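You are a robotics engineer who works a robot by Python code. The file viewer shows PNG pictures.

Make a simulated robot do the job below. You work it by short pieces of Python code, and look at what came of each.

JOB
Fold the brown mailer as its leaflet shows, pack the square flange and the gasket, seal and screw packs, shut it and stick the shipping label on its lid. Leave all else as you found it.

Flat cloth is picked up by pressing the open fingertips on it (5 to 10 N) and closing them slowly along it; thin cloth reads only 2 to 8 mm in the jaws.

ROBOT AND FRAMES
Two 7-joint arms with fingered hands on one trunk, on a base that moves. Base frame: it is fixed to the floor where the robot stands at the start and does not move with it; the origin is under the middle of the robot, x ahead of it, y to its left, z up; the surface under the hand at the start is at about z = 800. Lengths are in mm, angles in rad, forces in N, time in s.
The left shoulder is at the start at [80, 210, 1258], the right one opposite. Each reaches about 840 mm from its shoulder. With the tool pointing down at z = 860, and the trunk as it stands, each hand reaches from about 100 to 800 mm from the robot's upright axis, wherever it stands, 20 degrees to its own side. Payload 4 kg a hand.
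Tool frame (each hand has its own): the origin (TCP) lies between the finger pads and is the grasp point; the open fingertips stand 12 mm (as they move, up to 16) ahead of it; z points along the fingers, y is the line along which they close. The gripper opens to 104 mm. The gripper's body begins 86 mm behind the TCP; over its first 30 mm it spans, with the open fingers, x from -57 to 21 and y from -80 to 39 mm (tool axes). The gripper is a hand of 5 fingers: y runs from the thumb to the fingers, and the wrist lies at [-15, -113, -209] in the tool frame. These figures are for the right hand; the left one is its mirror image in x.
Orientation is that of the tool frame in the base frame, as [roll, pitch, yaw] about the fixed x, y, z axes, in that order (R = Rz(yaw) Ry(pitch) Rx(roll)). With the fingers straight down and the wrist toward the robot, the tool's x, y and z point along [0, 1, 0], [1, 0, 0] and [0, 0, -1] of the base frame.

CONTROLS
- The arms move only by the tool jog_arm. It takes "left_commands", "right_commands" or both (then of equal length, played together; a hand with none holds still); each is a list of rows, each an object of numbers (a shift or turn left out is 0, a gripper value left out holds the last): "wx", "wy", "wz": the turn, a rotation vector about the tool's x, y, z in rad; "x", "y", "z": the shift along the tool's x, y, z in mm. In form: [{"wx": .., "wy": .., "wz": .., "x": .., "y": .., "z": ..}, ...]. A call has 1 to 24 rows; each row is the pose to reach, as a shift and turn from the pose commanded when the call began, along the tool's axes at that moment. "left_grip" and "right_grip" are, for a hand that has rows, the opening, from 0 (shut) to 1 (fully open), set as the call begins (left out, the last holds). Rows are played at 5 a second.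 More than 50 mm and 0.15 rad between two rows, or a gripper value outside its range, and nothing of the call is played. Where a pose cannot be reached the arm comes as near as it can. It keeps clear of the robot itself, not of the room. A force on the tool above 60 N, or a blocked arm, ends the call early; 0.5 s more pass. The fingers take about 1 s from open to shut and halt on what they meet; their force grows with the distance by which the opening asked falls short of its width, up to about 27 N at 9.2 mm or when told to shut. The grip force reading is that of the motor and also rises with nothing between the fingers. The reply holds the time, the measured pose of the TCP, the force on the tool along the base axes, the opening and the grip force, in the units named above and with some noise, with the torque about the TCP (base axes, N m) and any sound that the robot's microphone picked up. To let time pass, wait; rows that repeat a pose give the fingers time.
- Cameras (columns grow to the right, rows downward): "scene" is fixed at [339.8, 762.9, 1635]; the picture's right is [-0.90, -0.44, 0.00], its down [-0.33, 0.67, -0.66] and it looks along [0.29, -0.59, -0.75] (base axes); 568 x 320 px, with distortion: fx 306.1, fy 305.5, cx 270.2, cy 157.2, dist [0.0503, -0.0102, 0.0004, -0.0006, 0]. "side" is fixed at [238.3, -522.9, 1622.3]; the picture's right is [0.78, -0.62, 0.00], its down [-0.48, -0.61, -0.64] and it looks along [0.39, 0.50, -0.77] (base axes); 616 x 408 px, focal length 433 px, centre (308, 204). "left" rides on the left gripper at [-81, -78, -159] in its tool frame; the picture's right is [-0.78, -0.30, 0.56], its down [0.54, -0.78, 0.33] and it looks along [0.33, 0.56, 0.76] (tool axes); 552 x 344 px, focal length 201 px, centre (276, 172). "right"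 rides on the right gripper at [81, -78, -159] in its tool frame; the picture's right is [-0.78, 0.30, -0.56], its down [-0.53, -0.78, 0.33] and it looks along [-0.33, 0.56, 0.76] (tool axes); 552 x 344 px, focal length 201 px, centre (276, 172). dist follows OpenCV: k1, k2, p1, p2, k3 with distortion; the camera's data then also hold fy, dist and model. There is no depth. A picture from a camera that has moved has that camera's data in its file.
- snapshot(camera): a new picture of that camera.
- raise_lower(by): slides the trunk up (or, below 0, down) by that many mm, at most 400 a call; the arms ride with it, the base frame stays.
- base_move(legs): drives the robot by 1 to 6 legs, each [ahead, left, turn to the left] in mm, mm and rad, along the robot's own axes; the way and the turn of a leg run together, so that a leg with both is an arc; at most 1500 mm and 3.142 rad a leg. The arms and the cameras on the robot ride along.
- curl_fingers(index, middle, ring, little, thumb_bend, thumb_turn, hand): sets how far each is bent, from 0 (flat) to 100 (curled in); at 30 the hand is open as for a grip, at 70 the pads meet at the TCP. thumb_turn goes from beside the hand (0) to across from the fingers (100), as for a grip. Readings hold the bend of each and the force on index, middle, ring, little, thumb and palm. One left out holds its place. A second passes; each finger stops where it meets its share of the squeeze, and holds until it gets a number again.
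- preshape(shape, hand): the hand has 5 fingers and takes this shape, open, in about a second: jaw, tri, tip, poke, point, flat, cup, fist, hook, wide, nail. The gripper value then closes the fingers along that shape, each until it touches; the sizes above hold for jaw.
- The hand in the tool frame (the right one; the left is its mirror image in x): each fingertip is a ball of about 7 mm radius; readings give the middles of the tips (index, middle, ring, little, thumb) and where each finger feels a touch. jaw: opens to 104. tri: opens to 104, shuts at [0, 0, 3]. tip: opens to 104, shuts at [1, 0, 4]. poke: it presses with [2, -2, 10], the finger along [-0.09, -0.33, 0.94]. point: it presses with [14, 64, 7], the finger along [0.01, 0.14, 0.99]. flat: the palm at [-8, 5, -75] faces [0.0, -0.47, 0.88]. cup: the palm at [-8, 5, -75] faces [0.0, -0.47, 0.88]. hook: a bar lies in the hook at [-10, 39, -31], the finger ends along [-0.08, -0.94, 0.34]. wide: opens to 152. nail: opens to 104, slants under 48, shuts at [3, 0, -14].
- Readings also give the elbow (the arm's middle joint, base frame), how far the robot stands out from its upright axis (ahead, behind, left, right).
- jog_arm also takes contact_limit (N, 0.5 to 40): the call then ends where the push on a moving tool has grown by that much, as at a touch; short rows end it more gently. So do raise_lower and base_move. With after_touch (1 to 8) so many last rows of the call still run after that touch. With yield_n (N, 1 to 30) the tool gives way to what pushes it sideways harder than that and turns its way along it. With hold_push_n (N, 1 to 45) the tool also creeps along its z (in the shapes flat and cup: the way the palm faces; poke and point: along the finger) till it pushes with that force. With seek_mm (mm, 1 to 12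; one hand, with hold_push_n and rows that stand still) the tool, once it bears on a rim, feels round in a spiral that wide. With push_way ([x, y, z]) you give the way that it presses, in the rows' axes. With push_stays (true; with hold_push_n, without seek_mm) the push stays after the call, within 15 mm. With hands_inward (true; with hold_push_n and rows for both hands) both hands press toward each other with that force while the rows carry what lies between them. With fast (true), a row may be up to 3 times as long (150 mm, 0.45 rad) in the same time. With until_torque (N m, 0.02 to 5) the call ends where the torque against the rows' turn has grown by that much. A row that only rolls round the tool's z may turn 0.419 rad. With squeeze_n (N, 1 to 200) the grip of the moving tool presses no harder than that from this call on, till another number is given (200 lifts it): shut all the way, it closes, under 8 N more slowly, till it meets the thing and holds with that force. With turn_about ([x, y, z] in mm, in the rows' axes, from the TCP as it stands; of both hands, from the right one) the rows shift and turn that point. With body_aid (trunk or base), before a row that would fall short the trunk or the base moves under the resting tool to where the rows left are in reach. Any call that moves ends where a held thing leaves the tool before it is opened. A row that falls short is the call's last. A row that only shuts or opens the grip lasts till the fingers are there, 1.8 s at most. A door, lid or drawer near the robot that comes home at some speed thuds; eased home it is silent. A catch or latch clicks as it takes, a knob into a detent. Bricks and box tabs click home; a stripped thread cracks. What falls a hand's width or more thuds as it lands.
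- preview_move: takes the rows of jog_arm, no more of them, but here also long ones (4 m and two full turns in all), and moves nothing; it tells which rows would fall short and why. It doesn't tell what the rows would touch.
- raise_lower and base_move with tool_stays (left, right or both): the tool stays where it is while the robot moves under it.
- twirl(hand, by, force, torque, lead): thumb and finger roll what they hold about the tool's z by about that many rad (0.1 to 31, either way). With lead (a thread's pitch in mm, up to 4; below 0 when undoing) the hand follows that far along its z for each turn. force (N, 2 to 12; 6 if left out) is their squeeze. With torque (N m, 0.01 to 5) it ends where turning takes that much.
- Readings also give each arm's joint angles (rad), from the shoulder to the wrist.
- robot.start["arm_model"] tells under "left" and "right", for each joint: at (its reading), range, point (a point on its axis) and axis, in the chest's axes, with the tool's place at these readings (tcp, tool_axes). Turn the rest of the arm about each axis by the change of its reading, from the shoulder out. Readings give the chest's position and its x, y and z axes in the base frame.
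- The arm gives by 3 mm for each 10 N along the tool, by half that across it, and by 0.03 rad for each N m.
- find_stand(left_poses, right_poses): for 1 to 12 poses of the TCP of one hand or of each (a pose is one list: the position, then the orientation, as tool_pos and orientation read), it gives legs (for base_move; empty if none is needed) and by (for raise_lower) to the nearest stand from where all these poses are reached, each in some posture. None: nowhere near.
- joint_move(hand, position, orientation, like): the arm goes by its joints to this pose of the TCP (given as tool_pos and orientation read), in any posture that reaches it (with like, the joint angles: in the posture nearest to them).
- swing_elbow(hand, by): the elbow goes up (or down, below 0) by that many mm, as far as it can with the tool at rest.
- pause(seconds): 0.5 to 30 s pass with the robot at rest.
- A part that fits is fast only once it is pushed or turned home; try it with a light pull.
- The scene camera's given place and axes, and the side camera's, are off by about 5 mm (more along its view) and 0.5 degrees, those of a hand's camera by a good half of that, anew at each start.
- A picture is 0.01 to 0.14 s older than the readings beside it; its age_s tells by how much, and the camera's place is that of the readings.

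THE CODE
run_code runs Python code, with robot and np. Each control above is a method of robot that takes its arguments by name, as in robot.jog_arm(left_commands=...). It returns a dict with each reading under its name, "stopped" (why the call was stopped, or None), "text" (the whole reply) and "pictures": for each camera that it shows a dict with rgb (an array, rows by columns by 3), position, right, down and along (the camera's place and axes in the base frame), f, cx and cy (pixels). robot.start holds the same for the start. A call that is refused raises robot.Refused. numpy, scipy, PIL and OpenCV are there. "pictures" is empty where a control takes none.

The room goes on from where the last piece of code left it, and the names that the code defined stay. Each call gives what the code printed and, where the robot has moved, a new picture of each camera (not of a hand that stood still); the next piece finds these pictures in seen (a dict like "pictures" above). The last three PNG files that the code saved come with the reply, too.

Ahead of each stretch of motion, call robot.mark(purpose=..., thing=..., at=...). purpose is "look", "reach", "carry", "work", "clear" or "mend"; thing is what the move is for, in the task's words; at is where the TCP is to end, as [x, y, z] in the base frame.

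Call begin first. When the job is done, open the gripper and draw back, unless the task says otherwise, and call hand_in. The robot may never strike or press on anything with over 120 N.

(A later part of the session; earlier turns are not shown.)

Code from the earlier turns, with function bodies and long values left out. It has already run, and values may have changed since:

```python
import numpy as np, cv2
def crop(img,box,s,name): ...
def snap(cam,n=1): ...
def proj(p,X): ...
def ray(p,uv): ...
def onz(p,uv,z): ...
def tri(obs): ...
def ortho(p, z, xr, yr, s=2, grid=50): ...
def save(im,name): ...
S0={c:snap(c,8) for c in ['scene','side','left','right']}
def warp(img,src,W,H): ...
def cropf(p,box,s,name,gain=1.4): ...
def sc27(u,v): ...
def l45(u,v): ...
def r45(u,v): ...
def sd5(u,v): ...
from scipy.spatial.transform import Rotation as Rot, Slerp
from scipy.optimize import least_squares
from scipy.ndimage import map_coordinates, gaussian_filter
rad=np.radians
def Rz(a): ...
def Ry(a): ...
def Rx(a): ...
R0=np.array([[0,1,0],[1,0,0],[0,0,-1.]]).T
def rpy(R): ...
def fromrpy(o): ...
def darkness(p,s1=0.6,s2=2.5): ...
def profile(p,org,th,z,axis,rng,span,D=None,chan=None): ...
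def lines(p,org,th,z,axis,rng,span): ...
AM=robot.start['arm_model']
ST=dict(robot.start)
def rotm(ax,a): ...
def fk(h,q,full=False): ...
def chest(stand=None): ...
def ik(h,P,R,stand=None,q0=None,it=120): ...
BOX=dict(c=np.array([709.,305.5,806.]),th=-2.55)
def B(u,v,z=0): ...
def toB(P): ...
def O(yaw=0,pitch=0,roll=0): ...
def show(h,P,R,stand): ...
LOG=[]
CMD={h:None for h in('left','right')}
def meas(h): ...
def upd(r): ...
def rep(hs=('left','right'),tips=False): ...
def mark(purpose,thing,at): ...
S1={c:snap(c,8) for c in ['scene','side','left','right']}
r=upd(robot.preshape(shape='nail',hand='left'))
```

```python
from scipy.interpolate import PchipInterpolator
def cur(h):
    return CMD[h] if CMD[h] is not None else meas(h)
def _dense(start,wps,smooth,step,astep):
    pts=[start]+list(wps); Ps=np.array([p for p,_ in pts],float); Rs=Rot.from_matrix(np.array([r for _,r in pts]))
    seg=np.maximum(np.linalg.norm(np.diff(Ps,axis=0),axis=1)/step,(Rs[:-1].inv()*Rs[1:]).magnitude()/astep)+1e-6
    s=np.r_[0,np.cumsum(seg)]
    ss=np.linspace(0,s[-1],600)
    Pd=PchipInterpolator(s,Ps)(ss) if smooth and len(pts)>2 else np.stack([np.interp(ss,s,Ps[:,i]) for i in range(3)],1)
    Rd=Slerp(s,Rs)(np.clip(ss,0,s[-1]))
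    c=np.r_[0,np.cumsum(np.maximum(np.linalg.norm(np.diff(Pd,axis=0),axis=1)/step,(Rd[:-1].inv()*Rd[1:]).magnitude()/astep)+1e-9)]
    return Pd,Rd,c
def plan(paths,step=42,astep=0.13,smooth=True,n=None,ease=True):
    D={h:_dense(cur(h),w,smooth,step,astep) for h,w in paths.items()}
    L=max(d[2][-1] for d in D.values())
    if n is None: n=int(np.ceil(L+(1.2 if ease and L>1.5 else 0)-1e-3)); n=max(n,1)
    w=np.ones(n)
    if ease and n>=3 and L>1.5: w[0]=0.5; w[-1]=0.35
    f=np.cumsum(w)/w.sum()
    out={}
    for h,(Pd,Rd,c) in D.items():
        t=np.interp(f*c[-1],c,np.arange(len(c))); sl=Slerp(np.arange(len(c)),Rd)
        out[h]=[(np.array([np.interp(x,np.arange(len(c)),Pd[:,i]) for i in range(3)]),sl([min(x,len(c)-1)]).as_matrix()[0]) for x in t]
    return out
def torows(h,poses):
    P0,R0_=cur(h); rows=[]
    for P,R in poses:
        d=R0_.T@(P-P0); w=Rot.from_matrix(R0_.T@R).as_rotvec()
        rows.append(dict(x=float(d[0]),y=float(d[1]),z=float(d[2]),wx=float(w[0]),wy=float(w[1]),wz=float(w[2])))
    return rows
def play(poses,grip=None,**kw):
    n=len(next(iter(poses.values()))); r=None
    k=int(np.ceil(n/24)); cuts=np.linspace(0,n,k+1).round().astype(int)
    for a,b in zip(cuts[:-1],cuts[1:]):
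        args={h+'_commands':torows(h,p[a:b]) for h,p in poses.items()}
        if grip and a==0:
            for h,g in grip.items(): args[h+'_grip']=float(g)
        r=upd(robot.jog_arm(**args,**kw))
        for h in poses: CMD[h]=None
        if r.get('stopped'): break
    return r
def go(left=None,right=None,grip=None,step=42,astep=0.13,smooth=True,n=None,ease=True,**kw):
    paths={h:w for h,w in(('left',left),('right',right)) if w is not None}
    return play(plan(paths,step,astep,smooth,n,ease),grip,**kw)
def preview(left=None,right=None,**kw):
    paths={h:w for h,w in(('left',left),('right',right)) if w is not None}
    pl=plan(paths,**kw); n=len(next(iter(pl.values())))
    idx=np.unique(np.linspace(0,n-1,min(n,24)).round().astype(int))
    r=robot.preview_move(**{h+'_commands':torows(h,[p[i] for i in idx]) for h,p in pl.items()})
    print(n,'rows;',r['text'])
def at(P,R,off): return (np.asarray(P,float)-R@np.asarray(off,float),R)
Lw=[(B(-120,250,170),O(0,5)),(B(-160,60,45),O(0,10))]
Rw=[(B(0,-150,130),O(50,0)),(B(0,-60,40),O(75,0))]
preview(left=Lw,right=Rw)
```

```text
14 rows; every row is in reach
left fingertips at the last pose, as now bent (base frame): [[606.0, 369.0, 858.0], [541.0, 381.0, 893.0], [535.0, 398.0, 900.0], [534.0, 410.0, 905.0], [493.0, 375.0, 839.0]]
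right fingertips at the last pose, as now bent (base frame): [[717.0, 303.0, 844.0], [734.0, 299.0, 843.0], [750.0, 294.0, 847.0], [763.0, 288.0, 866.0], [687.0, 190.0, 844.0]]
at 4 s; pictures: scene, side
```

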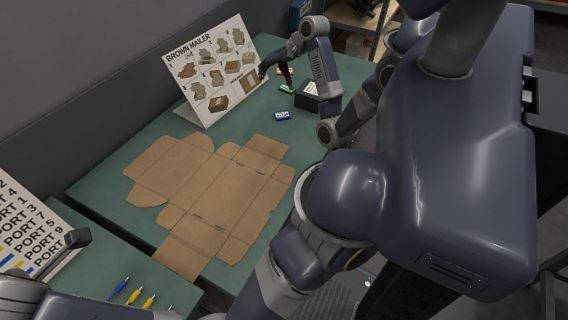

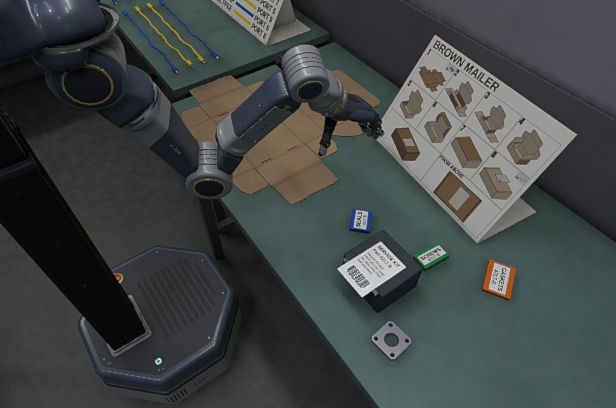

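```python
Lw=[(B(-110,250,150),O(0,5)),(B(-152,60,28),O(0,10))]
Rw=[(B(0,-150,120),O(50,0)),(B(-5,-60,28),O(75,0))]
mark('reach','front wall of the brown mailer',Lw[-1][0])
r=go(left=Lw,right=Rw,grip=dict(left=0.3,right=0.55))
rep(tips=True); print(r['left_bend'])
S2={c:snap(c,4) for c in ['scene','side','left','right']}
cropf(S2['left'],(190,110,350,260),7,'a.png',1.8)
```

```text
t 8.7 stopped: None {}
  left box [-151.8   59.8   28.6] F [-0.3 -0.7  1.4] w 31.0 gf 0.1 ff [0.0, 0.1, 0.1, 0.0, 0.1, 0.1] q [0.38, -0.85, -0.68, 2.04, -0.83, -0.56, 0.44]
    tips tool [[-1.7, 23.4, -14.4], [8.7, -4.3, -47.0], [25.3, -6.9, -55.2], [35.2, -7.8, -60.9], [-1.7, -24.0, -14.9]] 
    tips box [[-131.3, 58.0, 46.9], [-164.2, 68.6, 74.1], [-168.1, 85.2, 81.7], [-170.0, 95.1, 87.2], [-178.1, 58.2, 39.1]]
  right box [ -6.2 -58.1  27.3] F [-0.1 -0.2  0.6] w 57.6 gf 0.0 ff [0.0, 0.0, 0.1, 0.1, 0.1, 0.1] q [-0.05, 0.25, -0.06, 1.52, 0.61, -1.51, -1.15]
    tips tool [[6.2, 36.1, 4.4], [-11.5, 36.5, 3.7], [-26.8, 37.0, 0.0], [-43.1, 37.6, -12.2], [-0.2, -36.4, 3.0]] 
    tips box [[-2.7, -21.7, 23.0], [14.4, -25.9, 23.7], [29.3, -29.4, 27.5], [45.2, -33.2, 39.7], [-15.6, -93.3, 24.2]]
[70.0, 93.0, 95.0, 96.0, 50.0, 100.0]
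at 9 s; pictures: scene, right, left, side, a.png
```

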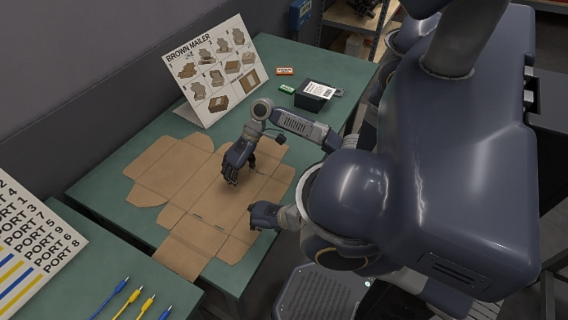

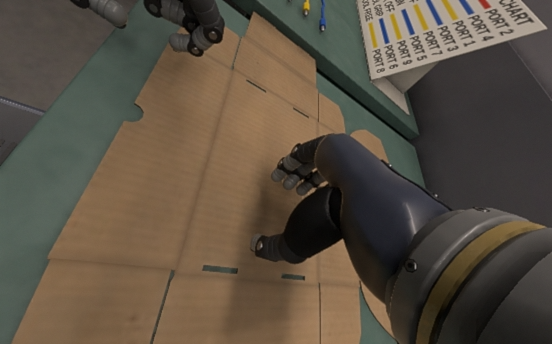

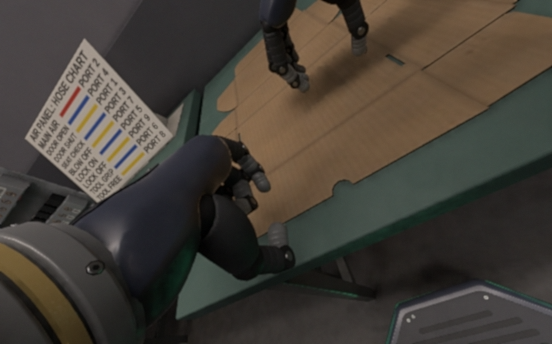

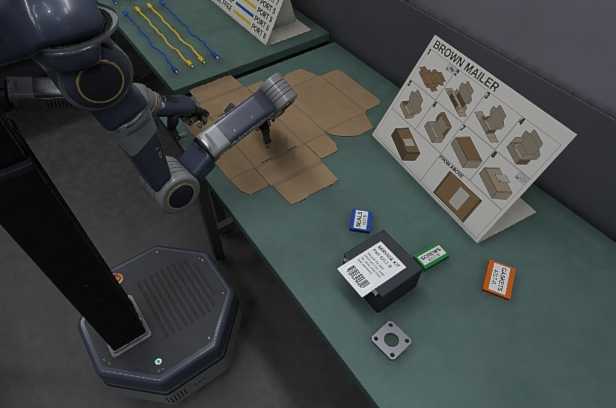

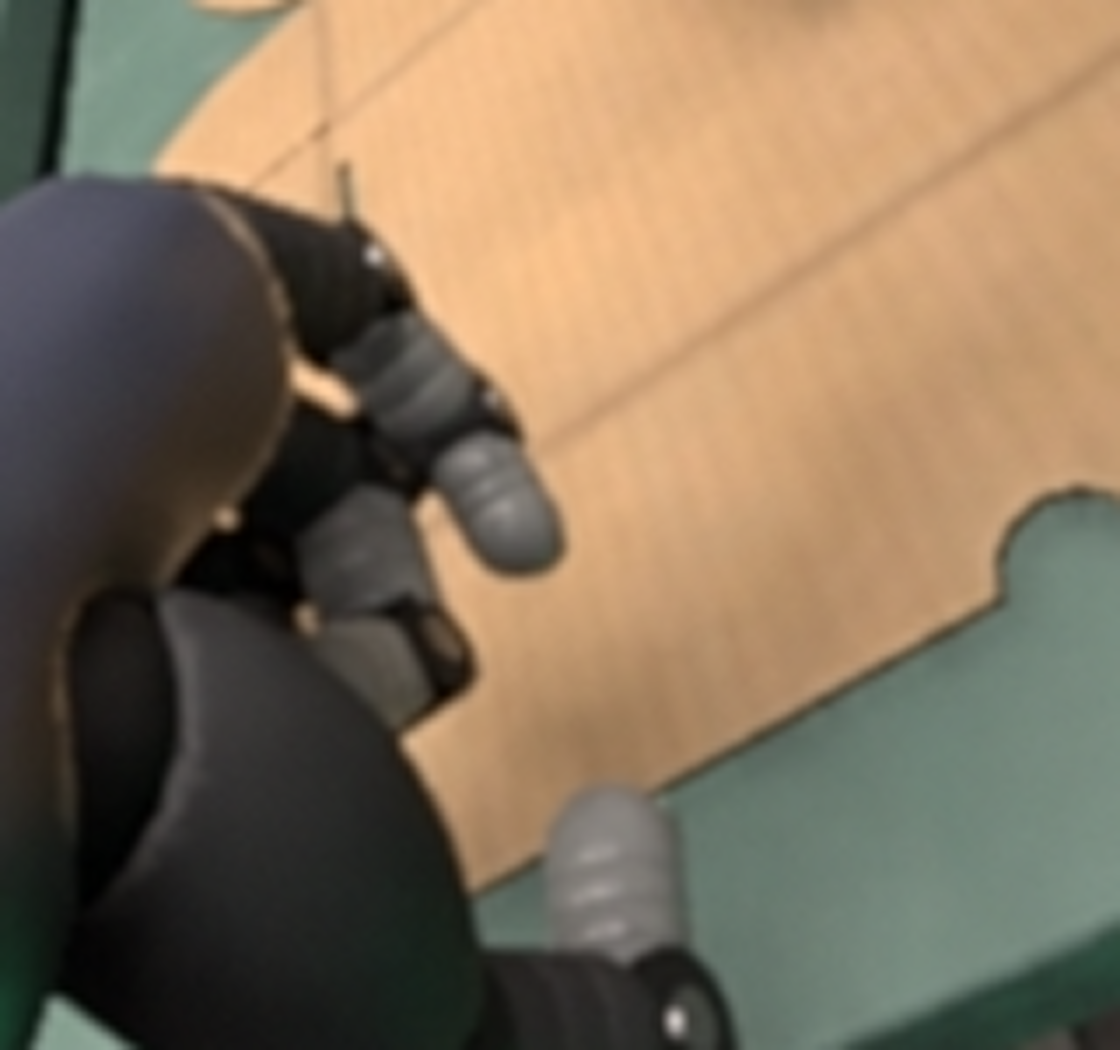

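```python
cropf(S2['right'],(70,0,240,70),8,'a.png',2.2)
P,R=meas('right')
mark('work','hold the brown mailer down',P-[0,0,17])
r=go(right=[(P-[0,0,24],R)],step=6,ease=False,contact_limit=3)
rep(('right',),True); print(r['text'][:200])
```

```text
t 10.4 stopped: stopped in row 4 (right hand): the force on the tool changed by as much as was asked; the commanded pose now lies on the row's line, as far along as the tool got {}
  right box [ -5.5 -59.3   9.2] F [-0.2 -0.6  0.3] w 57.6 gf 0.0 ff [0.1, 0.0, 0.0, 0.0, 0.1, 0.1] q [-0.05, 0.24, -0.06, 1.48, 0.61, -1.46, -1.18]
    tips tool [[6.2, 36.1, 4.4], [-11.5, 36.5, 3.7], [-26.8, 37.0, 0.0], [-43.1, 37.6, -12.2], [0.6, -37.1, 3.9]] 
    tips box [[-2.0, -22.8, 4.9], [15.2, -27.1, 5.6], [30.1, -30.6, 9.4], [46.0, -34.3, 21.6], [-15.8, -94.9, 5.2]]
time_s: 10.4
left_tool_pos: [559.9, 372.1, 834.5]
left_orientation: [2.968, 0.0, 1.522]
left_force: [-0.5, -1.1, 0.9]
left_torque: [0.01, 0.01, -0.01]
left_grip_width: 31.0
left_grip_force: 0.0
left_s
at 10 s; pictures: scene, right, side, a.png
```

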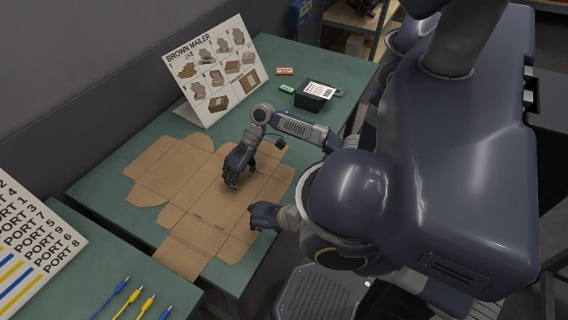

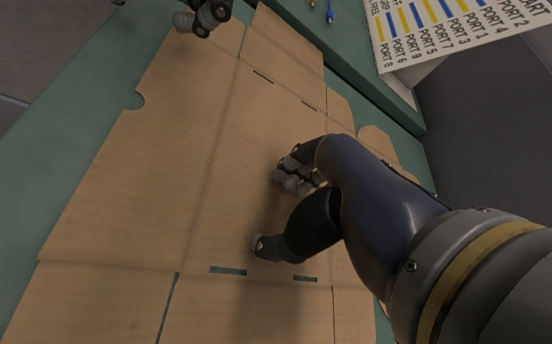

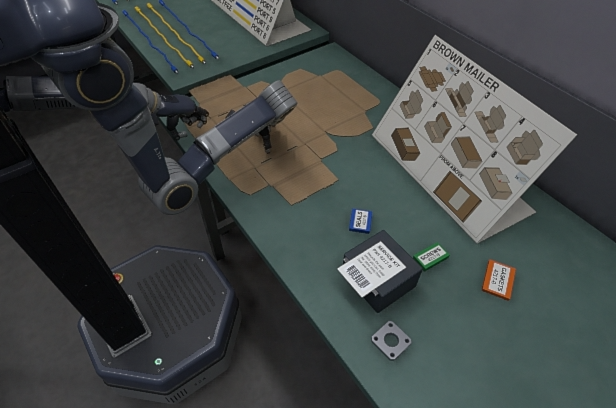

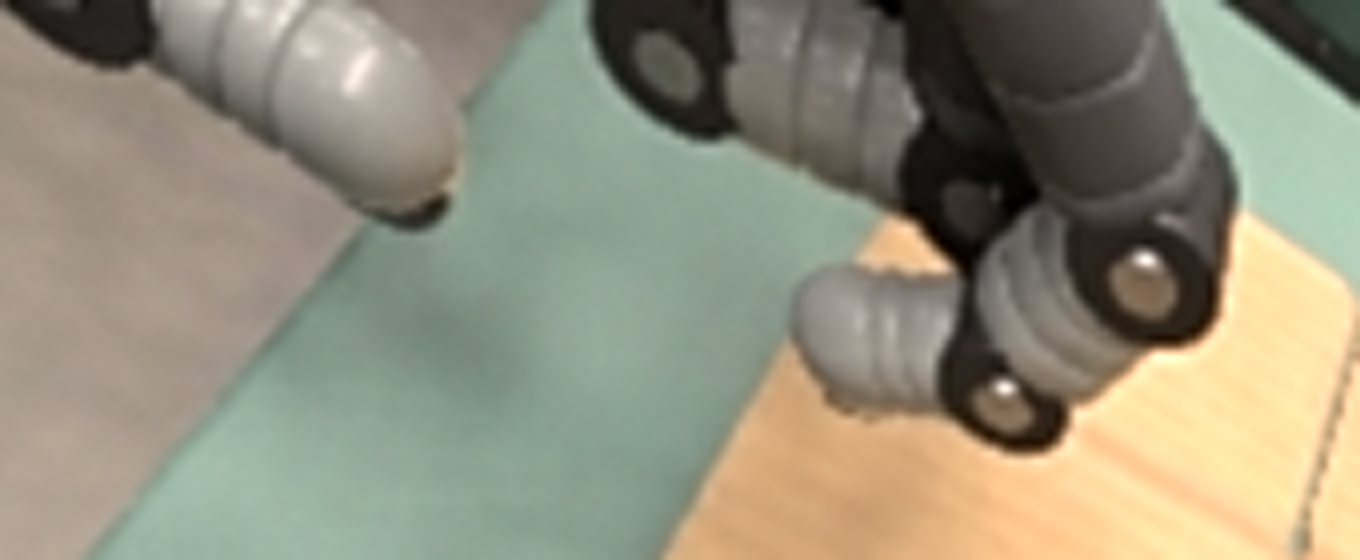

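```python
def hold(h,n=8,rows=4):
    r=upd(robot.jog_arm(**{h+'_commands':[{}]*rows},hold_push_n=n,push_stays=True)); CMD[h]=None; return r
r=hold('right',8); rep(('right',),True); print(r['text'][-400:])
def un(uv,org,s): return (np.array(uv,float)+.5)/s-.5+np.array(org)
PL,RL=np.array(LOG[-3]['left_tool_pos']),fromrpy(LOG[-3]['left_orientation'])
def toolplane(p,uv,P,R,x=-1.7):
    o=R.T@(np.array(p['position'])-P); d=R.T@ray(p,uv); return o+d*(x-o[0])/d[0]
for nm,uv in dict(thumbball=(375,125),thumbnail=(440,212),thumbnail2=(410,225),thumbaxis=(190,20),indexball=(850,328),indexnail=(830,398),indexDIP=(1003,400),indexPIP=(1143,280)).items():
    print(nm,toolplane(S2['right'],un(uv,(70,0),8),PL,RL,-1.7 if 'IP' not in nm else -9))
for nm,uv in dict(thumbball=(612,850),thumbIP=(675,1020),indexball=(512,522),indexDIP=(490,402),indexPIP=(373,255)).items():
    print('L',nm,toolplane(S2['left'],un(uv,(190,110),7),PL,RL,-1.7 if 'IP' not in nm else -10))
```

```text
t 11.5 stopped: None {}
  right box [ -5.3 -59.    9.3] F [-2.1  0.7  8.9] w 57.6 gf 0.1 ff [1.0, 2.0, 0.0, 0.0, 5.9, 0.0] q [-0.05, 0.24, -0.06, 1.47, 0.61, -1.46, -1.19]
    tips tool [[6.2, 36.1, 4.4], [-10.6, 34.4, 4.2], [-26.8, 37.0, 0.0], [-43.1, 37.6, -12.2], [1.4, -36.7, 2.7]] 
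    tips box [[-1.8, -22.5, 5.0], [14.0, -28.6, 5.2], [30.3, -30.3, 9.5], [46.1, -34.0, 21.7], [-16.2, -94.0, 6.5]]
1, -0.058, 1.47, 0.614, -1.457, -1.187]
right_elbow: [386.2, 112.8, 961.6]
right joints allow a turn about the tool's z of: [4.189, -2.443]
trunk travel left (down, up): [-633.0, 207.0]
robot x, y, heading: [262.4, 322.5, -0.036]
stands out: [507.0, 270.0, 294.0, 278.0]
chest position: [261.6, 326.0, 1259.1]
chest axes: [[0.9992, -0.0404, -0.0001], [0.0404, 0.9992, 0.0001], [0.0001, -0.0001, 1.0]]
thumbball [ -1.7 -20.4  -9.6]
thumbnail [ -1.7 -16.1  -2.9]
thumbnail2 [ -1.7 -19.4   0.1]
thumbaxis [ -1.7 -35.1 -12.1]
indexball [ -1.7  24.  -10.1]
indexnail [-1.7 21.8 -0.4]
indexDIP [ -9.   41.5 -15.3]
indexPIP [ -9.   53.6 -35. ]
L thumbball [ -1.7 -27.6 -20. ]
L thumbIP [-10.  -50.5 -32.9]
L indexball [ -1.7  19.2 -19.1]
L indexDIP [-10.   29.5 -29.9]
L indexPIP [-10.   46.  -47.4]
at 12 s; pictures: scene, side
```

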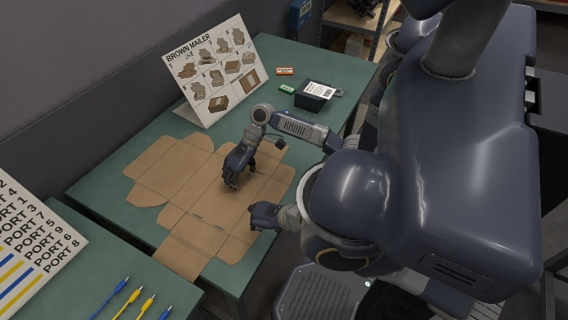

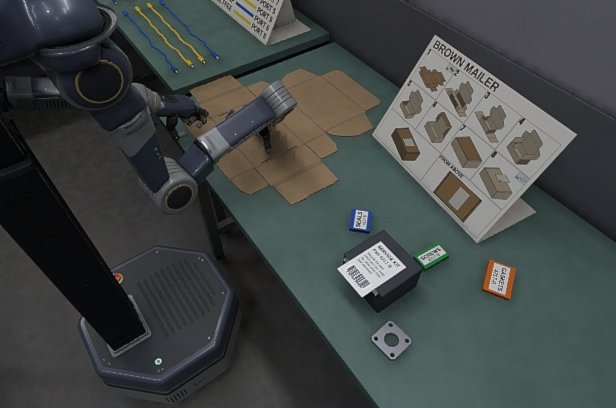

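```python
S3={c:snap(c,4) for c in ['left','right']}
DIM=dict(a=78.5,b=125.2,hb=154.5,lid=307.7,e=122.0,sw=201.7,sp=209.0,d=113.7)
DK=list(DIM)
# crease pieces: (axis, key, sign, other-coordinate centre)
PIECES=[]
for v in np.arange(-90,91,30.): PIECES+=[('U','a',-1,v),('U','a',1,v),('U','hb',1,v),('U','lid',1,v)]
for s in(-1,1):
    for u in(-135,-105,105,135): PIECES.append(('V','e',s,u))
    for u in(-8,8): PIECES.append(('V','b',s,u))
    for u in(180,210,240,270): PIECES.append(('V','d',s,u))
    for u in(-50,-20,20,50): PIECES.append(('V','mid',s,u))
def dimv(D,k): return (D['sw']+D['sp'])/2 if k=='mid' else D[k]
CAL={c:np.zeros(6) for c in['scene','side','left','right']}
def cal(p,c,x=None):
    x=CAL[c] if x is None else x
    A=np.array([p['right'],p['down'],p['along']]).T
    A2=A@Rot.from_rotvec(rad(x[3:])).as_matrix()
    q=dict(p); q['position']=np.array(p['position'])+A@x[:3]; q['right'],q['down'],q['along']=A2.T; return q
VIEWS=[('scene',S0['scene']),('side',S0['side']),('scene',S1['scene']),('left',S0['left']),('left',S1['left']),('right',S1['right']),('left',S2['left']),('right',S2['right']),('right',S3['right'])]
def flatpt(pose,U,V):
    c,s=np.cos(rad(pose[3])),np.sin(rad(pose[3]))
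    return np.stack([pose[0]+c*U-s*V,pose[1]+s*U+c*V,pose[2]+0*U],-1)
def detect(pose,D,win):
    obs=[]
    for vi,(c,p) in enumerate(VIEWS):
        q=cal(p,c); img=p['rgb']; H,W=img.shape[:2]
        for ax,k,s,o in PIECES:
            a=np.arange(-win-8,win+8.01,.25); b=np.arange(-12,12.1,1.)
            A,Bb=np.meshgrid(a+s*dimv(D,k),b+o,indexing='ij')
            U,V=(A,Bb) if ax=='U' else (Bb,A)
            X=flatpt(pose,U,V)
            if np.min((X-q['position'])@q['along'])<30: continue
            uv=proj(q,X)
            if uv[...,0].min()<2 or uv[...,1].min()<2 or uv[...,0].max()>W-3 or uv[...,1].max()>H-3: continue
            col=cv2.remap(img.astype(np.float32),uv[...,0].astype(np.float32),uv[...,1].astype(np.float32),cv2.INTER_CUBIC)
            if np.mean((col[...,0]>1.25*col[...,2])&(col[...,0]>60))<0.995: continue
            v=col[...,0].mean(1)
            d=gaussian_filter(v,32 if k=='mid' else 20)-gaussian_filter(v,14 if k=='mid' else 4)
            m=np.abs(a)<=win; i=np.argmax(np.where(m,d,-99))
            if d[i]<(1.0 if k=='mid' else 1.5) or abs(a[i])>=win-.3: continue
            obs.append((vi,ax,k,s,o,uv[i,len(b)//2]))
    return obs
def solve(obs,pose,D):
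    cams=list(CAL)
    def unpack(x): return x[:4],dict(zip(DK,x[4:12])),{c:x[12+6*i:18+6*i] for i,c in enumerate(cams)}
    def res(x):
        ps,Dx,C=unpack(x); qs=[cal(p,c,C[c]) for c,p in VIEWS]; out=[]
        for vi,ax,k,s,o,uv in obs:
            w=s*dimv(Dx,k); pts=np.array([[w,o-10],[w,o+10]]) if ax=='U' else np.array([[o-10,w],[o+10,w]])
            e=proj(qs[vi],flatpt(ps,pts[:,0],pts[:,1])); t=e[1]-e[0]; t/=np.linalg.norm(t)
            out.append((t[0]*(uv-e[0])[1]-t[1]*(uv-e[0])[0])/0.4)
        for c in cams:
            sg=1 if c in('scene','side') else .55
            out+=list(C[c][:3]/(4*sg))+list(C[c][3:]/(.4*sg))
        out.append((ps[2]-804)/0.7); out.append((Dx['sp']-Dx['sw']-7.3)/.1)
        return np.array(out)
    x0=np.r_[pose,[D[k] for k in DK],np.concatenate([CAL[c] for c in cams])]
    s=least_squares(res,x0,loss='soft_l1'); ps,Dx,C=unpack(s.x); CAL.update(C)
    return ps,Dx,s.fun
pose=np.array([711,305.5,804,-2.55])
for win in(9,5,3):
    obs=detect(pose,DIM,win); pose,DIM,f=solve(obs,pose,DIM)
    print(len(obs),np.round(pose,2).tolist(),{k:round(float(v),1) for k,v in DIM.items()},'med',np.median(np.abs(f)))
print({c:np.round(v,2).tolist() for c,v in CAL.items()})
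print([ (VIEWS[i][0],sum(1 for o in obs if o[0]==i),round(float(np.median([abs(x) for x,o in zip(f,obs) if o[0]==i] or [0])),2)) for i in range(len(VIEWS))])
```

```text
270 [714.64, 307.06, 803.99, -3.23] {'a': 78.6, 'b': 125.5, 'hb': 155.0, 'lid': 308.9, 'e': 122.2, 'sw': 201.9, 'sp': 209.2, 'd': 113.6} med 0.24453493311121025
312 [715.04, 307.23, 803.94, -3.24] {'a': 78.6, 'b': 125.4, 'hb': 154.8, 'lid': 308.5, 'e': 122.3, 'sw': 202.2, 'sp': 209.5, 'd': 113.6} med 0.2327390953805758
313 [715.03, 307.25, 803.92, -3.23] {'a': 78.6, 'b': 125.4, 'hb': 154.9, 'lid': 308.6, 'e': 122.3, 'sw': 202.1, 'sp': 209.4, 'd': 113.6} med 0.23833312973594117
{'scene': [-3.75, 1.29, 2.87, -0.1, 0.01, 0.35], 'side': [1.11, 0.43, 4.78, 0.02, 0.23, 0.11], 'left': [0.48, -1.7, 4.35, -0.37, 0.01, 0.38], 'right': [0.08, -0.51, -4.45, 0.23, -0.18, 0.17]}
[('scene', 49, 0.14), ('side', 56, 0.18), ('scene', 56, 0.15), ('left', 56, 0.24), ('left', 11, 0.15), ('right', 11, 0.44), ('left', 30, 0.36), ('right', 20, 0.8), ('right', 24, 0.58)]
at 12 s; pictures: none, as the robot has not moved
```

```python
BOX.update(c=np.array([pose[0],pose[1],802.0]),th=float(pose[3]))
T=1.8
def _hinge(ax,p0,ang):
    R=rotm(ax,rad(ang)); M=np.eye(4); M[:3,:3]=R; M[:3,3]=np.array(p0)-R@np.array(p0); return M
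A0=dict(f=0,b=0,lid=0,tuck=0,efL=0,efR=0,ebL=0,ebR=0,sL=0,sR=0,pL=0,pR=0,iL=0,iR=0,dL=0,dR=0)
def panels(A):
    A={**A0,**A}; a,b,hb,lid,e,sw,sp,d=[DIM[k] for k in DK]; z=T/2+0.2; out={}
    def add(n,M,pts): out[n]=(M,np.array([(M@np.array([u,v,z,1]))[:3] for u,v in pts]))
    I=np.eye(4); add('base',I,[(-a,-b),(a,-b),(a,b),(-a,b)])
    Mf=_hinge([0,1,0],[-a,0,z],A['f']); add('f',Mf,[(-a,-e),(-hb,-e),(-hb,-10),(-hb+8,-7),(-hb+10,0),(-hb+8,7),(-hb,10),(-hb,e),(-a,e)])
    Mb=_hinge([0,-1,0],[a,0,z],A['b']); add('b',Mb,[(a,-e),(hb,-e),(hb,e),(a,e)])
    Ml=Mb@_hinge([0,-1,0],[hb,0,z],A['lid']); add('lid',Ml,[(hb,-d),(lid,-d),(lid,d),(hb,d)])
    Mt=Ml@_hinge([0,-1,0],[lid,0,z],A['tuck']); add('tuck',Mt,[(lid,-111),(365,-111),(375,-106),(379.5,-96),(379.5,96),(375,106),(365,111),(lid,111)])
    for s,n in((1,'L'),(-1,'R')):
        ax=[s,0,0]
        add('ef'+n,Mf@_hinge(ax,[0,s*e,z],A['ef'+n]),[(-a-2,s*e),(-hb+2,s*e),(-hb+5,s*176),(-hb+19,s*198),(-a-2,s*198)])
        add('eb'+n,Mb@_hinge(ax,[0,s*e,z],A['eb'+n]),[(a+2,s*e),(hb-2,s*e),(hb-5,s*176),(hb-19,s*198),(a+2,s*198)])
        Ms=_hinge(ax,[0,s*b,z],A['s'+n]); add('s'+n,Ms,[(-a,s*b),(a,s*b),(a,s*sw),(-a,s*sw)])
        Mp=Ms@_hinge(ax,[0,s*sw,z],A['p'+n]); add('p'+n,Mp,[(-75,s*sw),(75,s*sw),(75,s*sp),(-75,s*sp)])
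        add('i'+n,Mp@_hinge(ax,[0,s*sp,z],A['i'+n]),[(-75,s*sp),(75,s*sp),(75,s*284.5),(-75,s*284.5)])
        add('d'+n,Ml@_hinge(ax,[0,s*d,z],A['d'+n]),[(hb+2,s*d),(162,s*132),(175,s*150),(196,s*168),(225,s*182),(278,s*182),(303,s*d)])
    return out
def overlay(p,c,A={},s=2.5,box=None,gain=1.5,only=None,pts=[]):
    q=cal(p,c); img=p['rgb']; H,W=img.shape[:2]; x0,y0,x1,y1=box or (0,0,W,H)
    im=np.clip(cv2.resize(np.asarray(img,np.float32)[y0:y1,x0:x1],None,fx=s,fy=s,interpolation=cv2.INTER_CUBIC)*gain,0,255).astype(np.uint8).copy()
    def px(Xb):
        X=np.array([B(*x) for x in Xb]); ok=(X-q['position'])@q['along']>15
        return ((proj(q,X)-[x0,y0]+.5)*s-.5),ok
    if A is not None:
      for n,(M,Pg) in panels(A).items():
        if only and n not in only: continue
        for i in range(len(Pg)):
            uv,ok=px(np.linspace(Pg[i],Pg[(i+1)%len(Pg)],8))
            for j in range(7):
                if ok[j] and ok[j+1] and np.abs(uv[j:j+2]).max()<2e4: cv2.line(im,tuple((uv[j]*4).astype(int)),tuple((uv[j+1]*4).astype(int)),(0,255,255),1,cv2.LINE_AA,2)
    if len(pts):
        uv,ok=px(pts)
        for u,o in zip(uv,ok):
            if o and np.abs(u).max()<2e4: cv2.drawMarker(im,tuple(u.astype(int)),(255,0,0),0,9,1)
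    return im
def tips(h):
    P,R=meas(h); return np.array([toB(P+R@np.array(t)) for t in ST[h+'_fingertips']])
def alltips(): return list(tips('left'))+list(tips('right'))
save(overlay(S3['left'],'left',pts=alltips()),'a.png'); save(overlay(S3['right'],'right',pts=alltips()),'b.png'); save(overlay(S1['right'],'right'),'c.png')
print(tips('left'))
```

```text
[[-138.8   54.7   50.7]
 [-171.9   64.9   77.9]
 [-176.    81.4   85.5]
 [-177.9   91.3   91. ]
 [-185.6   54.4   42.9]]
at 12 s; pictures: a.png, b.png, c.png
```

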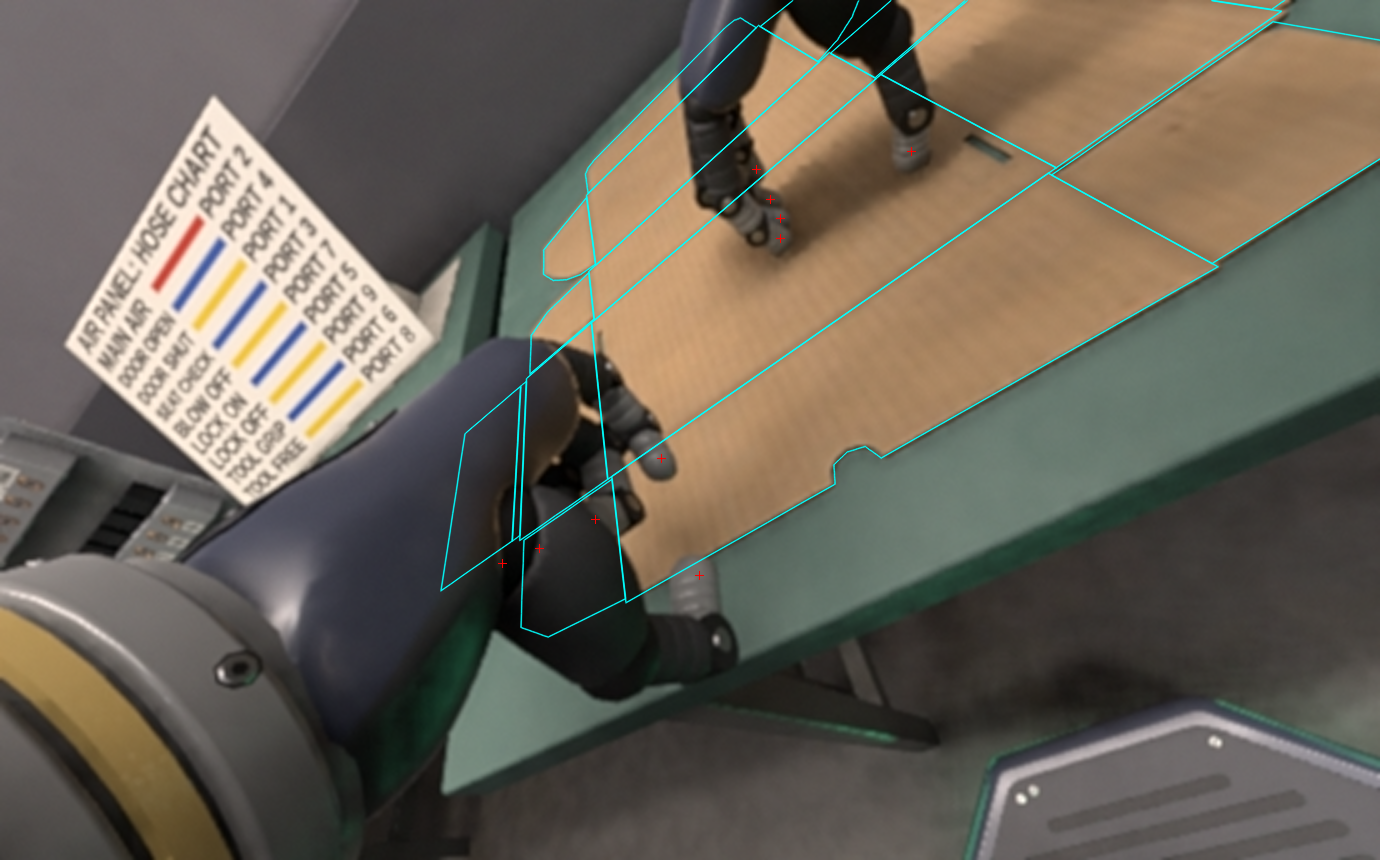

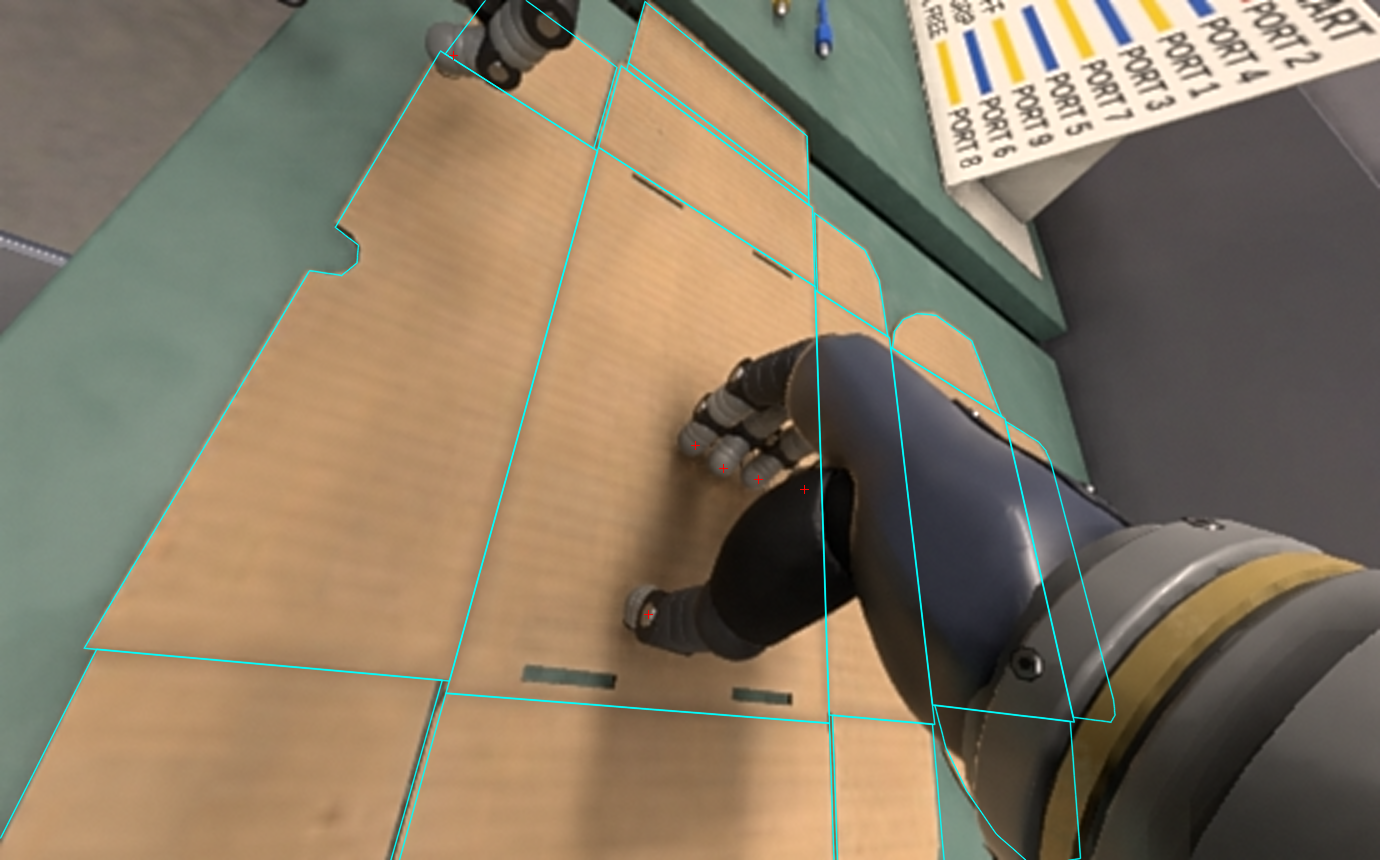

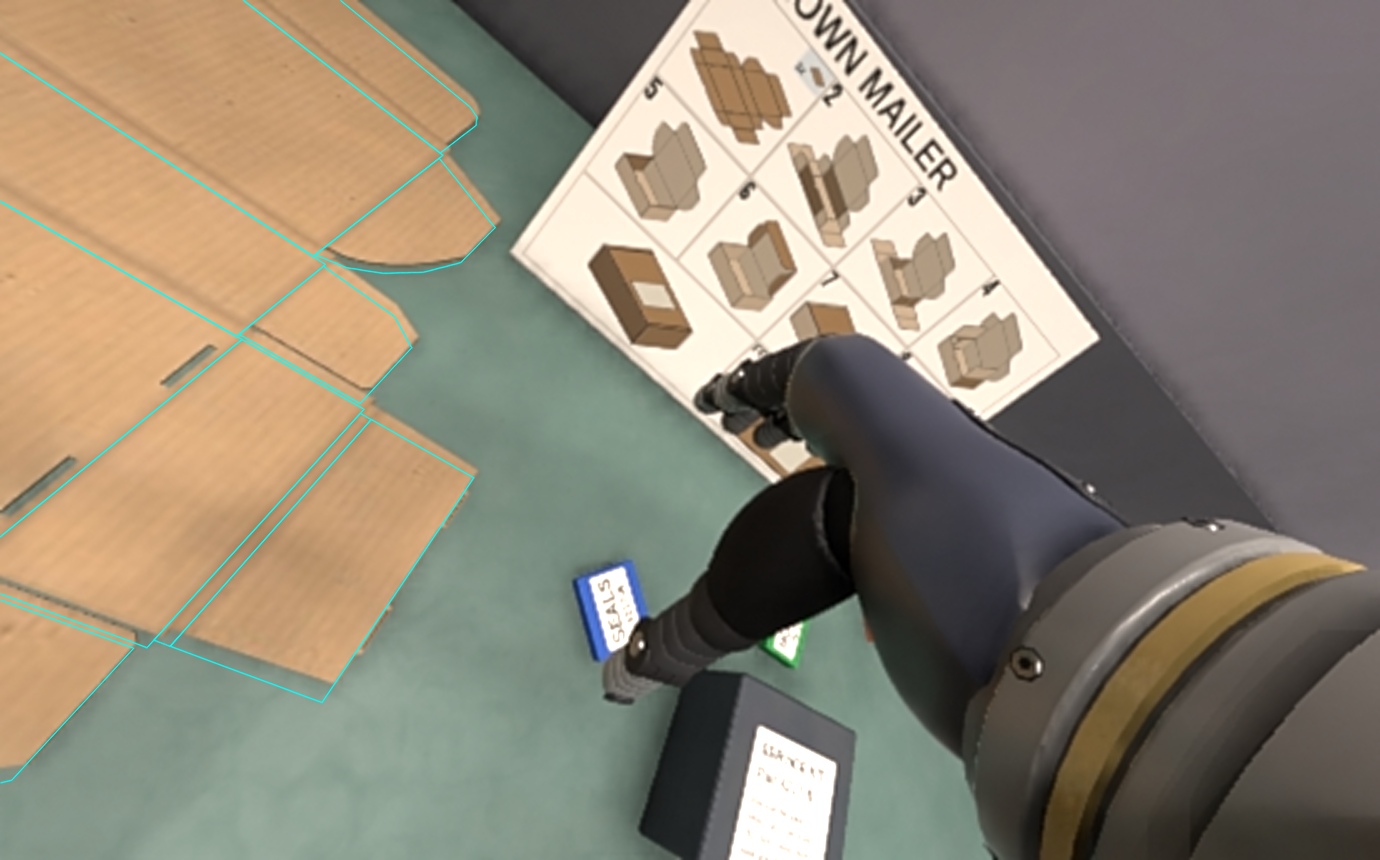

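```python
def u25(u,v): return un((u,v),(0,0),2.5)
# (camera, picture, base-frame point, pixel)
def tipB(h,i,rd): return np.array(rd[h+'_tool_pos'])+fromrpy(rd[h+'_orientation'])@np.array(rd[h+'_fingertips'][i])
rd2=LOG[2]; rd3=LOG[4]
EXTRA=[('right',S3['right'],tipB('right',0,rd3),u25(696,440)),('right',S3['right'],tipB('right',1,rd3),u25(724,459)),
('right',S3['right'],tipB('left',0,rd3),u25(447,42)),('left',S3['left'],tipB('left',0,rd3),u25(658,461)),('left',S3['left'],tipB('left',4,rd3),u25(694,578)),
('left',S3['left'],tipB('right',4,rd3),u25(911,155)),('right',S2['right'],tipB('left',4,rd2),un((375,125),(70,0),8)),('right',S2['right'],tipB('left',0,rd2),un((850,328),(70,0),8))]
def solve(obs,pose,D):
    cams=list(CAL); nv=len(VIEWS)
    def unpack(x): return x[:4],dict(zip(DK,x[4:12])),{c:x[12+6*i:18+6*i] for i,c in enumerate(cams)},x[36:].reshape(nv,6)
    vis=np.array([o[0] for o in obs]); UV=np.array([o[5] for o in obs])
    def res(x):
        ps,Dx,C,N=unpack(x); qs=[cal(p,c,C[c]+(N[i] if c in('left','right') else 0)) for i,(c,p) in enumerate(VIEWS)]
        pts=np.array([([[s*dimv(Dx,k),o-10],[s*dimv(Dx,k),o+10]] if ax=='U' else [[o-10,s*dimv(Dx,k)],[o+10,s*dimv(Dx,k)]]) for vi,ax,k,s,o,uv in obs])
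        X=flatpt(ps,pts[...,0],pts[...,1]); E=np.zeros((len(obs),2,2))
        for i in range(nv):
            if (vis==i).any(): E[vis==i]=proj(qs[i],X[vis==i])
        t=E[:,1]-E[:,0]; t/=np.linalg.norm(t,axis=1)[:,None]; dd=UV-E[:,0]
        out=list((t[:,0]*dd[:,1]-t[:,1]*dd[:,0])/0.4)
        for c,p,X_,uv in EXTRA: out+=list((proj(cal(p,c,C[c]),X_)-uv)/1.0)
        for c in cams:
            sg=1 if c in('scene','side') else .55
            out+=list(C[c][:3]/(4*sg))+list(C[c][3:]/(.4*sg))
        out+=list((N/[.5,.5,.5,.12,.12,.12]).ravel())
        out.append((ps[2]-804)/0.7); out.append((Dx['sp']-Dx['sw']-7.3)/.1)
        return np.array(out)
    x0=np.r_[pose,[D[k] for k in DK],np.concatenate([CAL[c] for c in cams]),np.zeros(6*nv)]
    s=least_squares(res,x0,loss='soft_l1'); ps,Dx,C,N=unpack(s.x); CAL.update(C)
    return ps,Dx,s.fun,N
CAL['right']=np.zeros(6)
for win in(16,10,5):
    obs=detect(pose,DIM,win); pose,DIM,f,N=solve(obs,pose,DIM)
    print(len(obs),np.round(pose,2).tolist(),{k:round(float(v),1) for k,v in DIM.items()},'med',np.median(np.abs(f[:len(obs)])))
print({c:np.round(v,2).tolist() for c,v in CAL.items()}); print(np.round(N,2).tolist())
print([ (VIEWS[i][0],sum(1 for o in obs if o[0]==i),round(float(np.median([abs(x) for x,o in zip(f,obs) if o[0]==i] or [0])),2)) for i in range(len(VIEWS))])
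print(f[len(obs):len(obs)+16])
BOX.update(c=np.array([pose[0],pose[1],802.0]),th=float(pose[3]))
save(overlay(S3['right'],'right',pts=alltips()),'b.png'); save(overlay(S1['right'],'right'),'c.png')
for rd,p in((LOG[0],S1['right']),(rd3,S3['right'])):
    R=fromrpy(rd['right_orientation']); print(R.T@(p['position']-rd['right_tool_pos']),np.round(R.T@p['along'],3).tolist())
```

```text
308 [716.97, 304.86, 803.93, -3.09] {'a': 79.1, 'b': 125.8, 'hb': 155.8, 'lid': 310.3, 'e': 122.6, 'sw': 202.5, 'sp': 209.8, 'd': 114.3} med 0.1774426827545239
319 [717.04, 305.01, 803.89, -3.08] {'a': 79.1, 'b': 125.8, 'hb': 155.8, 'lid': 310.2, 'e': 122.6, 'sw': 202.4, 'sp': 209.7, 'd': 114.2} med 0.16256057976852506
325 [716.86, 304.86, 803.88, -3.08] {'a': 79.1, 'b': 125.8, 'hb': 155.7, 'lid': 310.2, 'e': 122.7, 'sw': 202.8, 'sp': 210.1, 'd': 114.2} med 0.17555284034991514
{'scene': [-1.71, -0.0, 1.14, -0.01, -0.13, 0.26], 'side': [3.13, 2.73, 0.02, 0.08, 0.31, 0.02], 'left': [1.73, -2.42, 3.95, -0.31, 0.01, 0.05], 'right': [1.58, 0.62, -6.45, -0.07, -0.2, -0.07]}
[[-0.0, 0.0, -0.0, 0.0, 0.0, 0.0], [-0.0, -0.0, 0.0, 0.0, 0.0, -0.0], [0.0, -0.0, -0.0, -0.0, 0.0, 0.0], [0.07, 0.23, -0.08, 0.01, 0.04, 0.05], [-0.02, 0.01, 0.13, -0.14, -0.09, -0.03], [-0.03, 0.26, -0.13, -0.02, -0.09, -0.2], [0.05, -0.49, -0.0, 0.05, 0.05, 0.01], [0.04, -0.78, 0.19, 0.05, 0.04, 0.06], [0.14, 0.24, -0.09, -0.05, 0.06, -0.04]]
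[('scene', 49, 0.14), ('side', 56, 0.19), ('scene', 56, 0.15), ('left', 56, 0.21), ('left', 11, 0.27), ('right', 24, 0.34), ('left', 29, 0.21), ('right', 20, 0.26), ('right', 24, 0.3)]
[-1.6  0.1 -1.5  1.6  2.3  4.  -0.1 -0.1  0.3  0.1 -0.4  0.2 -1.3 -3.7  2.1 -1. ]
[  80.7  -78.  -158.6] [-0.334, 0.557, 0.761]
[  81.2  -78.7 -158. ] [-0.335, 0.557, 0.76]
at 12 s; pictures: b.png, c.png
```

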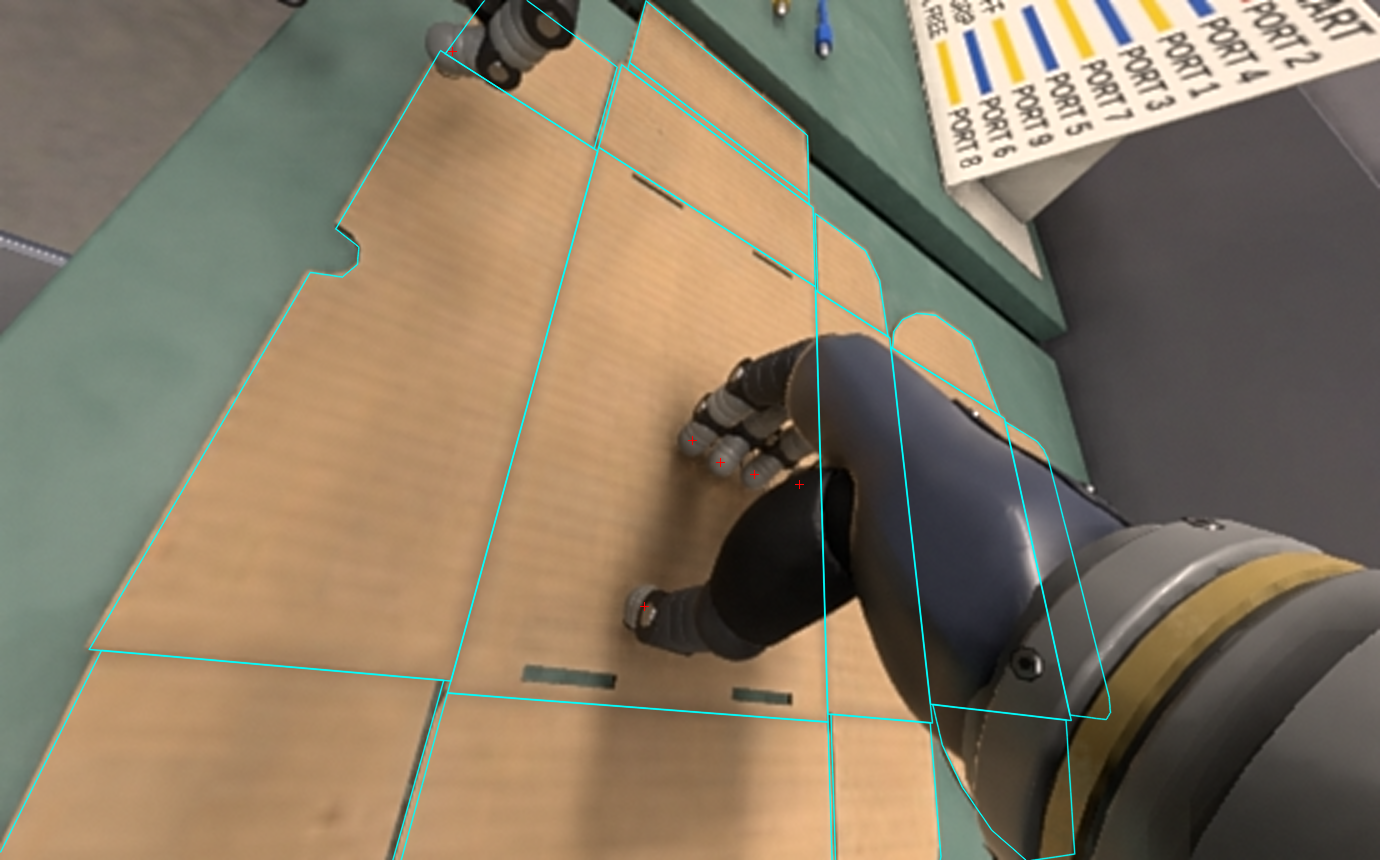

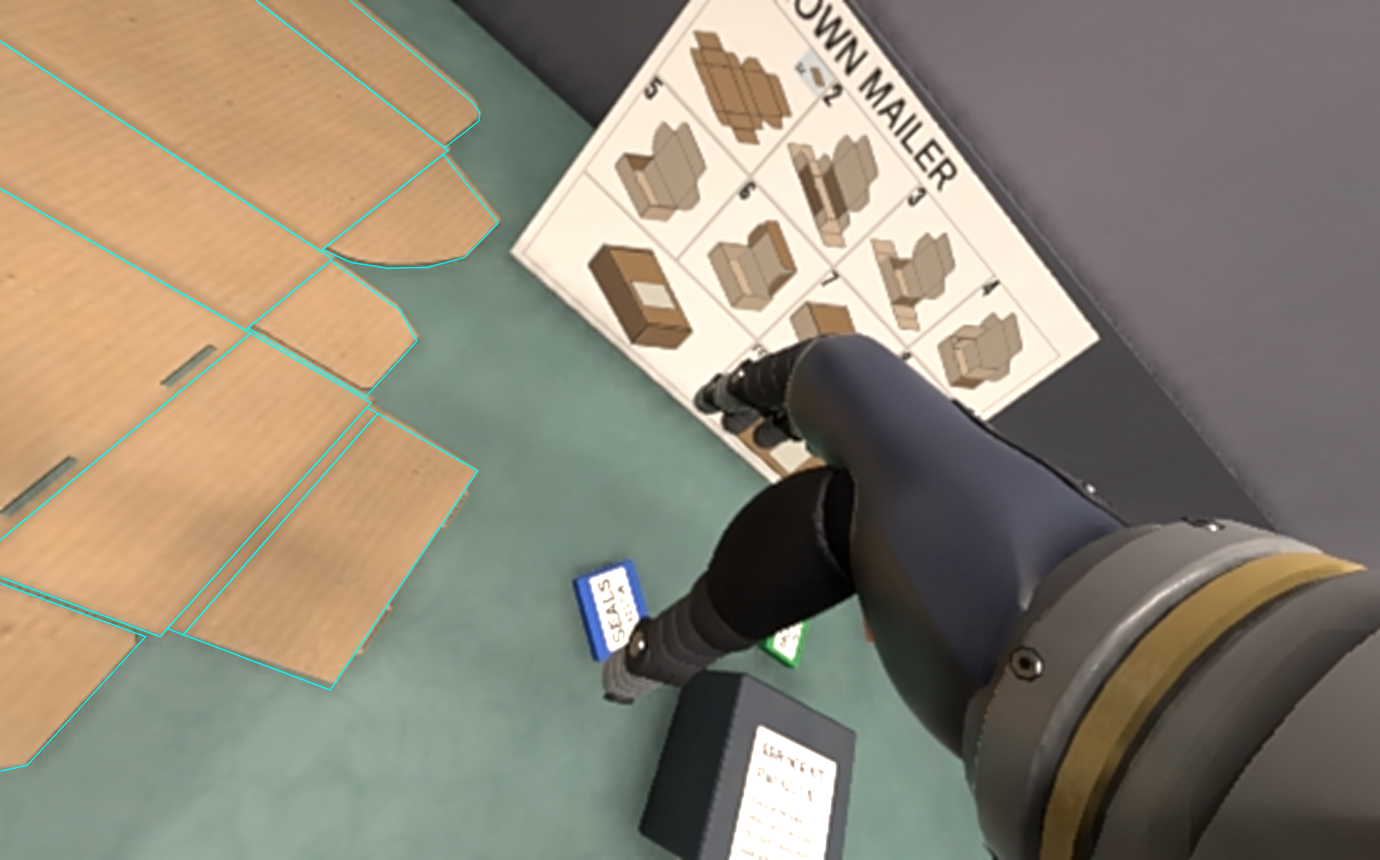

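```python
def tipoff(h,i): return np.array(ST[h+'_fingertips'][i],float)
th=tipoff('left',4); R=O(0,7)
w1=at(B(-170,55,15),R,th)
mark('reach','front wall of the brown mailer',at(B(-168,55,8),R,th)[0])
go(left=[w1])
r=go(left=[at(B(-168,55,3),R,th)],step=3,ease=False,contact_limit=2.5)
rep(('left',),True)
p=snap('left',3); q=snap('right',3)
save(overlay(p,'left',s=7,box=(200,130,380,290),pts=alltips(),gain=1.8),'a.png'); save(overlay(q,'right',s=9,box=(90,0,240,110),pts=alltips(),gain=1.8),'b.png')
```

```text
t 14.8 stopped: stopped in row 5 (left hand): the force on the tool changed by as much as was asked; the commanded pose now lies on the row's line, as far along as the tool got {}
  left box [-141.4   55.1   -6.7] F [-0.1 -0.3  0.4] w 31.0 gf 0.2 ff [0.1, 0.0, 0.1, 0.0, 0.6, 0.0] q [0.33, -0.66, -0.69, 1.9, -0.76, -0.67, 0.52]
    tips tool [[-1.7, 23.4, -14.4], [8.7, -4.3, -47.0], [25.3, -6.9, -55.2], [37.4, -7.9, -60.6], [-1.7, -24.0, -14.9]] 
    tips box [[-120.0, 53.4, 10.4], [-151.4, 63.7, 39.4], [-155.0, 80.3, 47.3], [-156.7, 92.4, 52.6], [-167.1, 53.4, 5.1]]
at 15 s; pictures: scene, left, side, a.png, b.png
```

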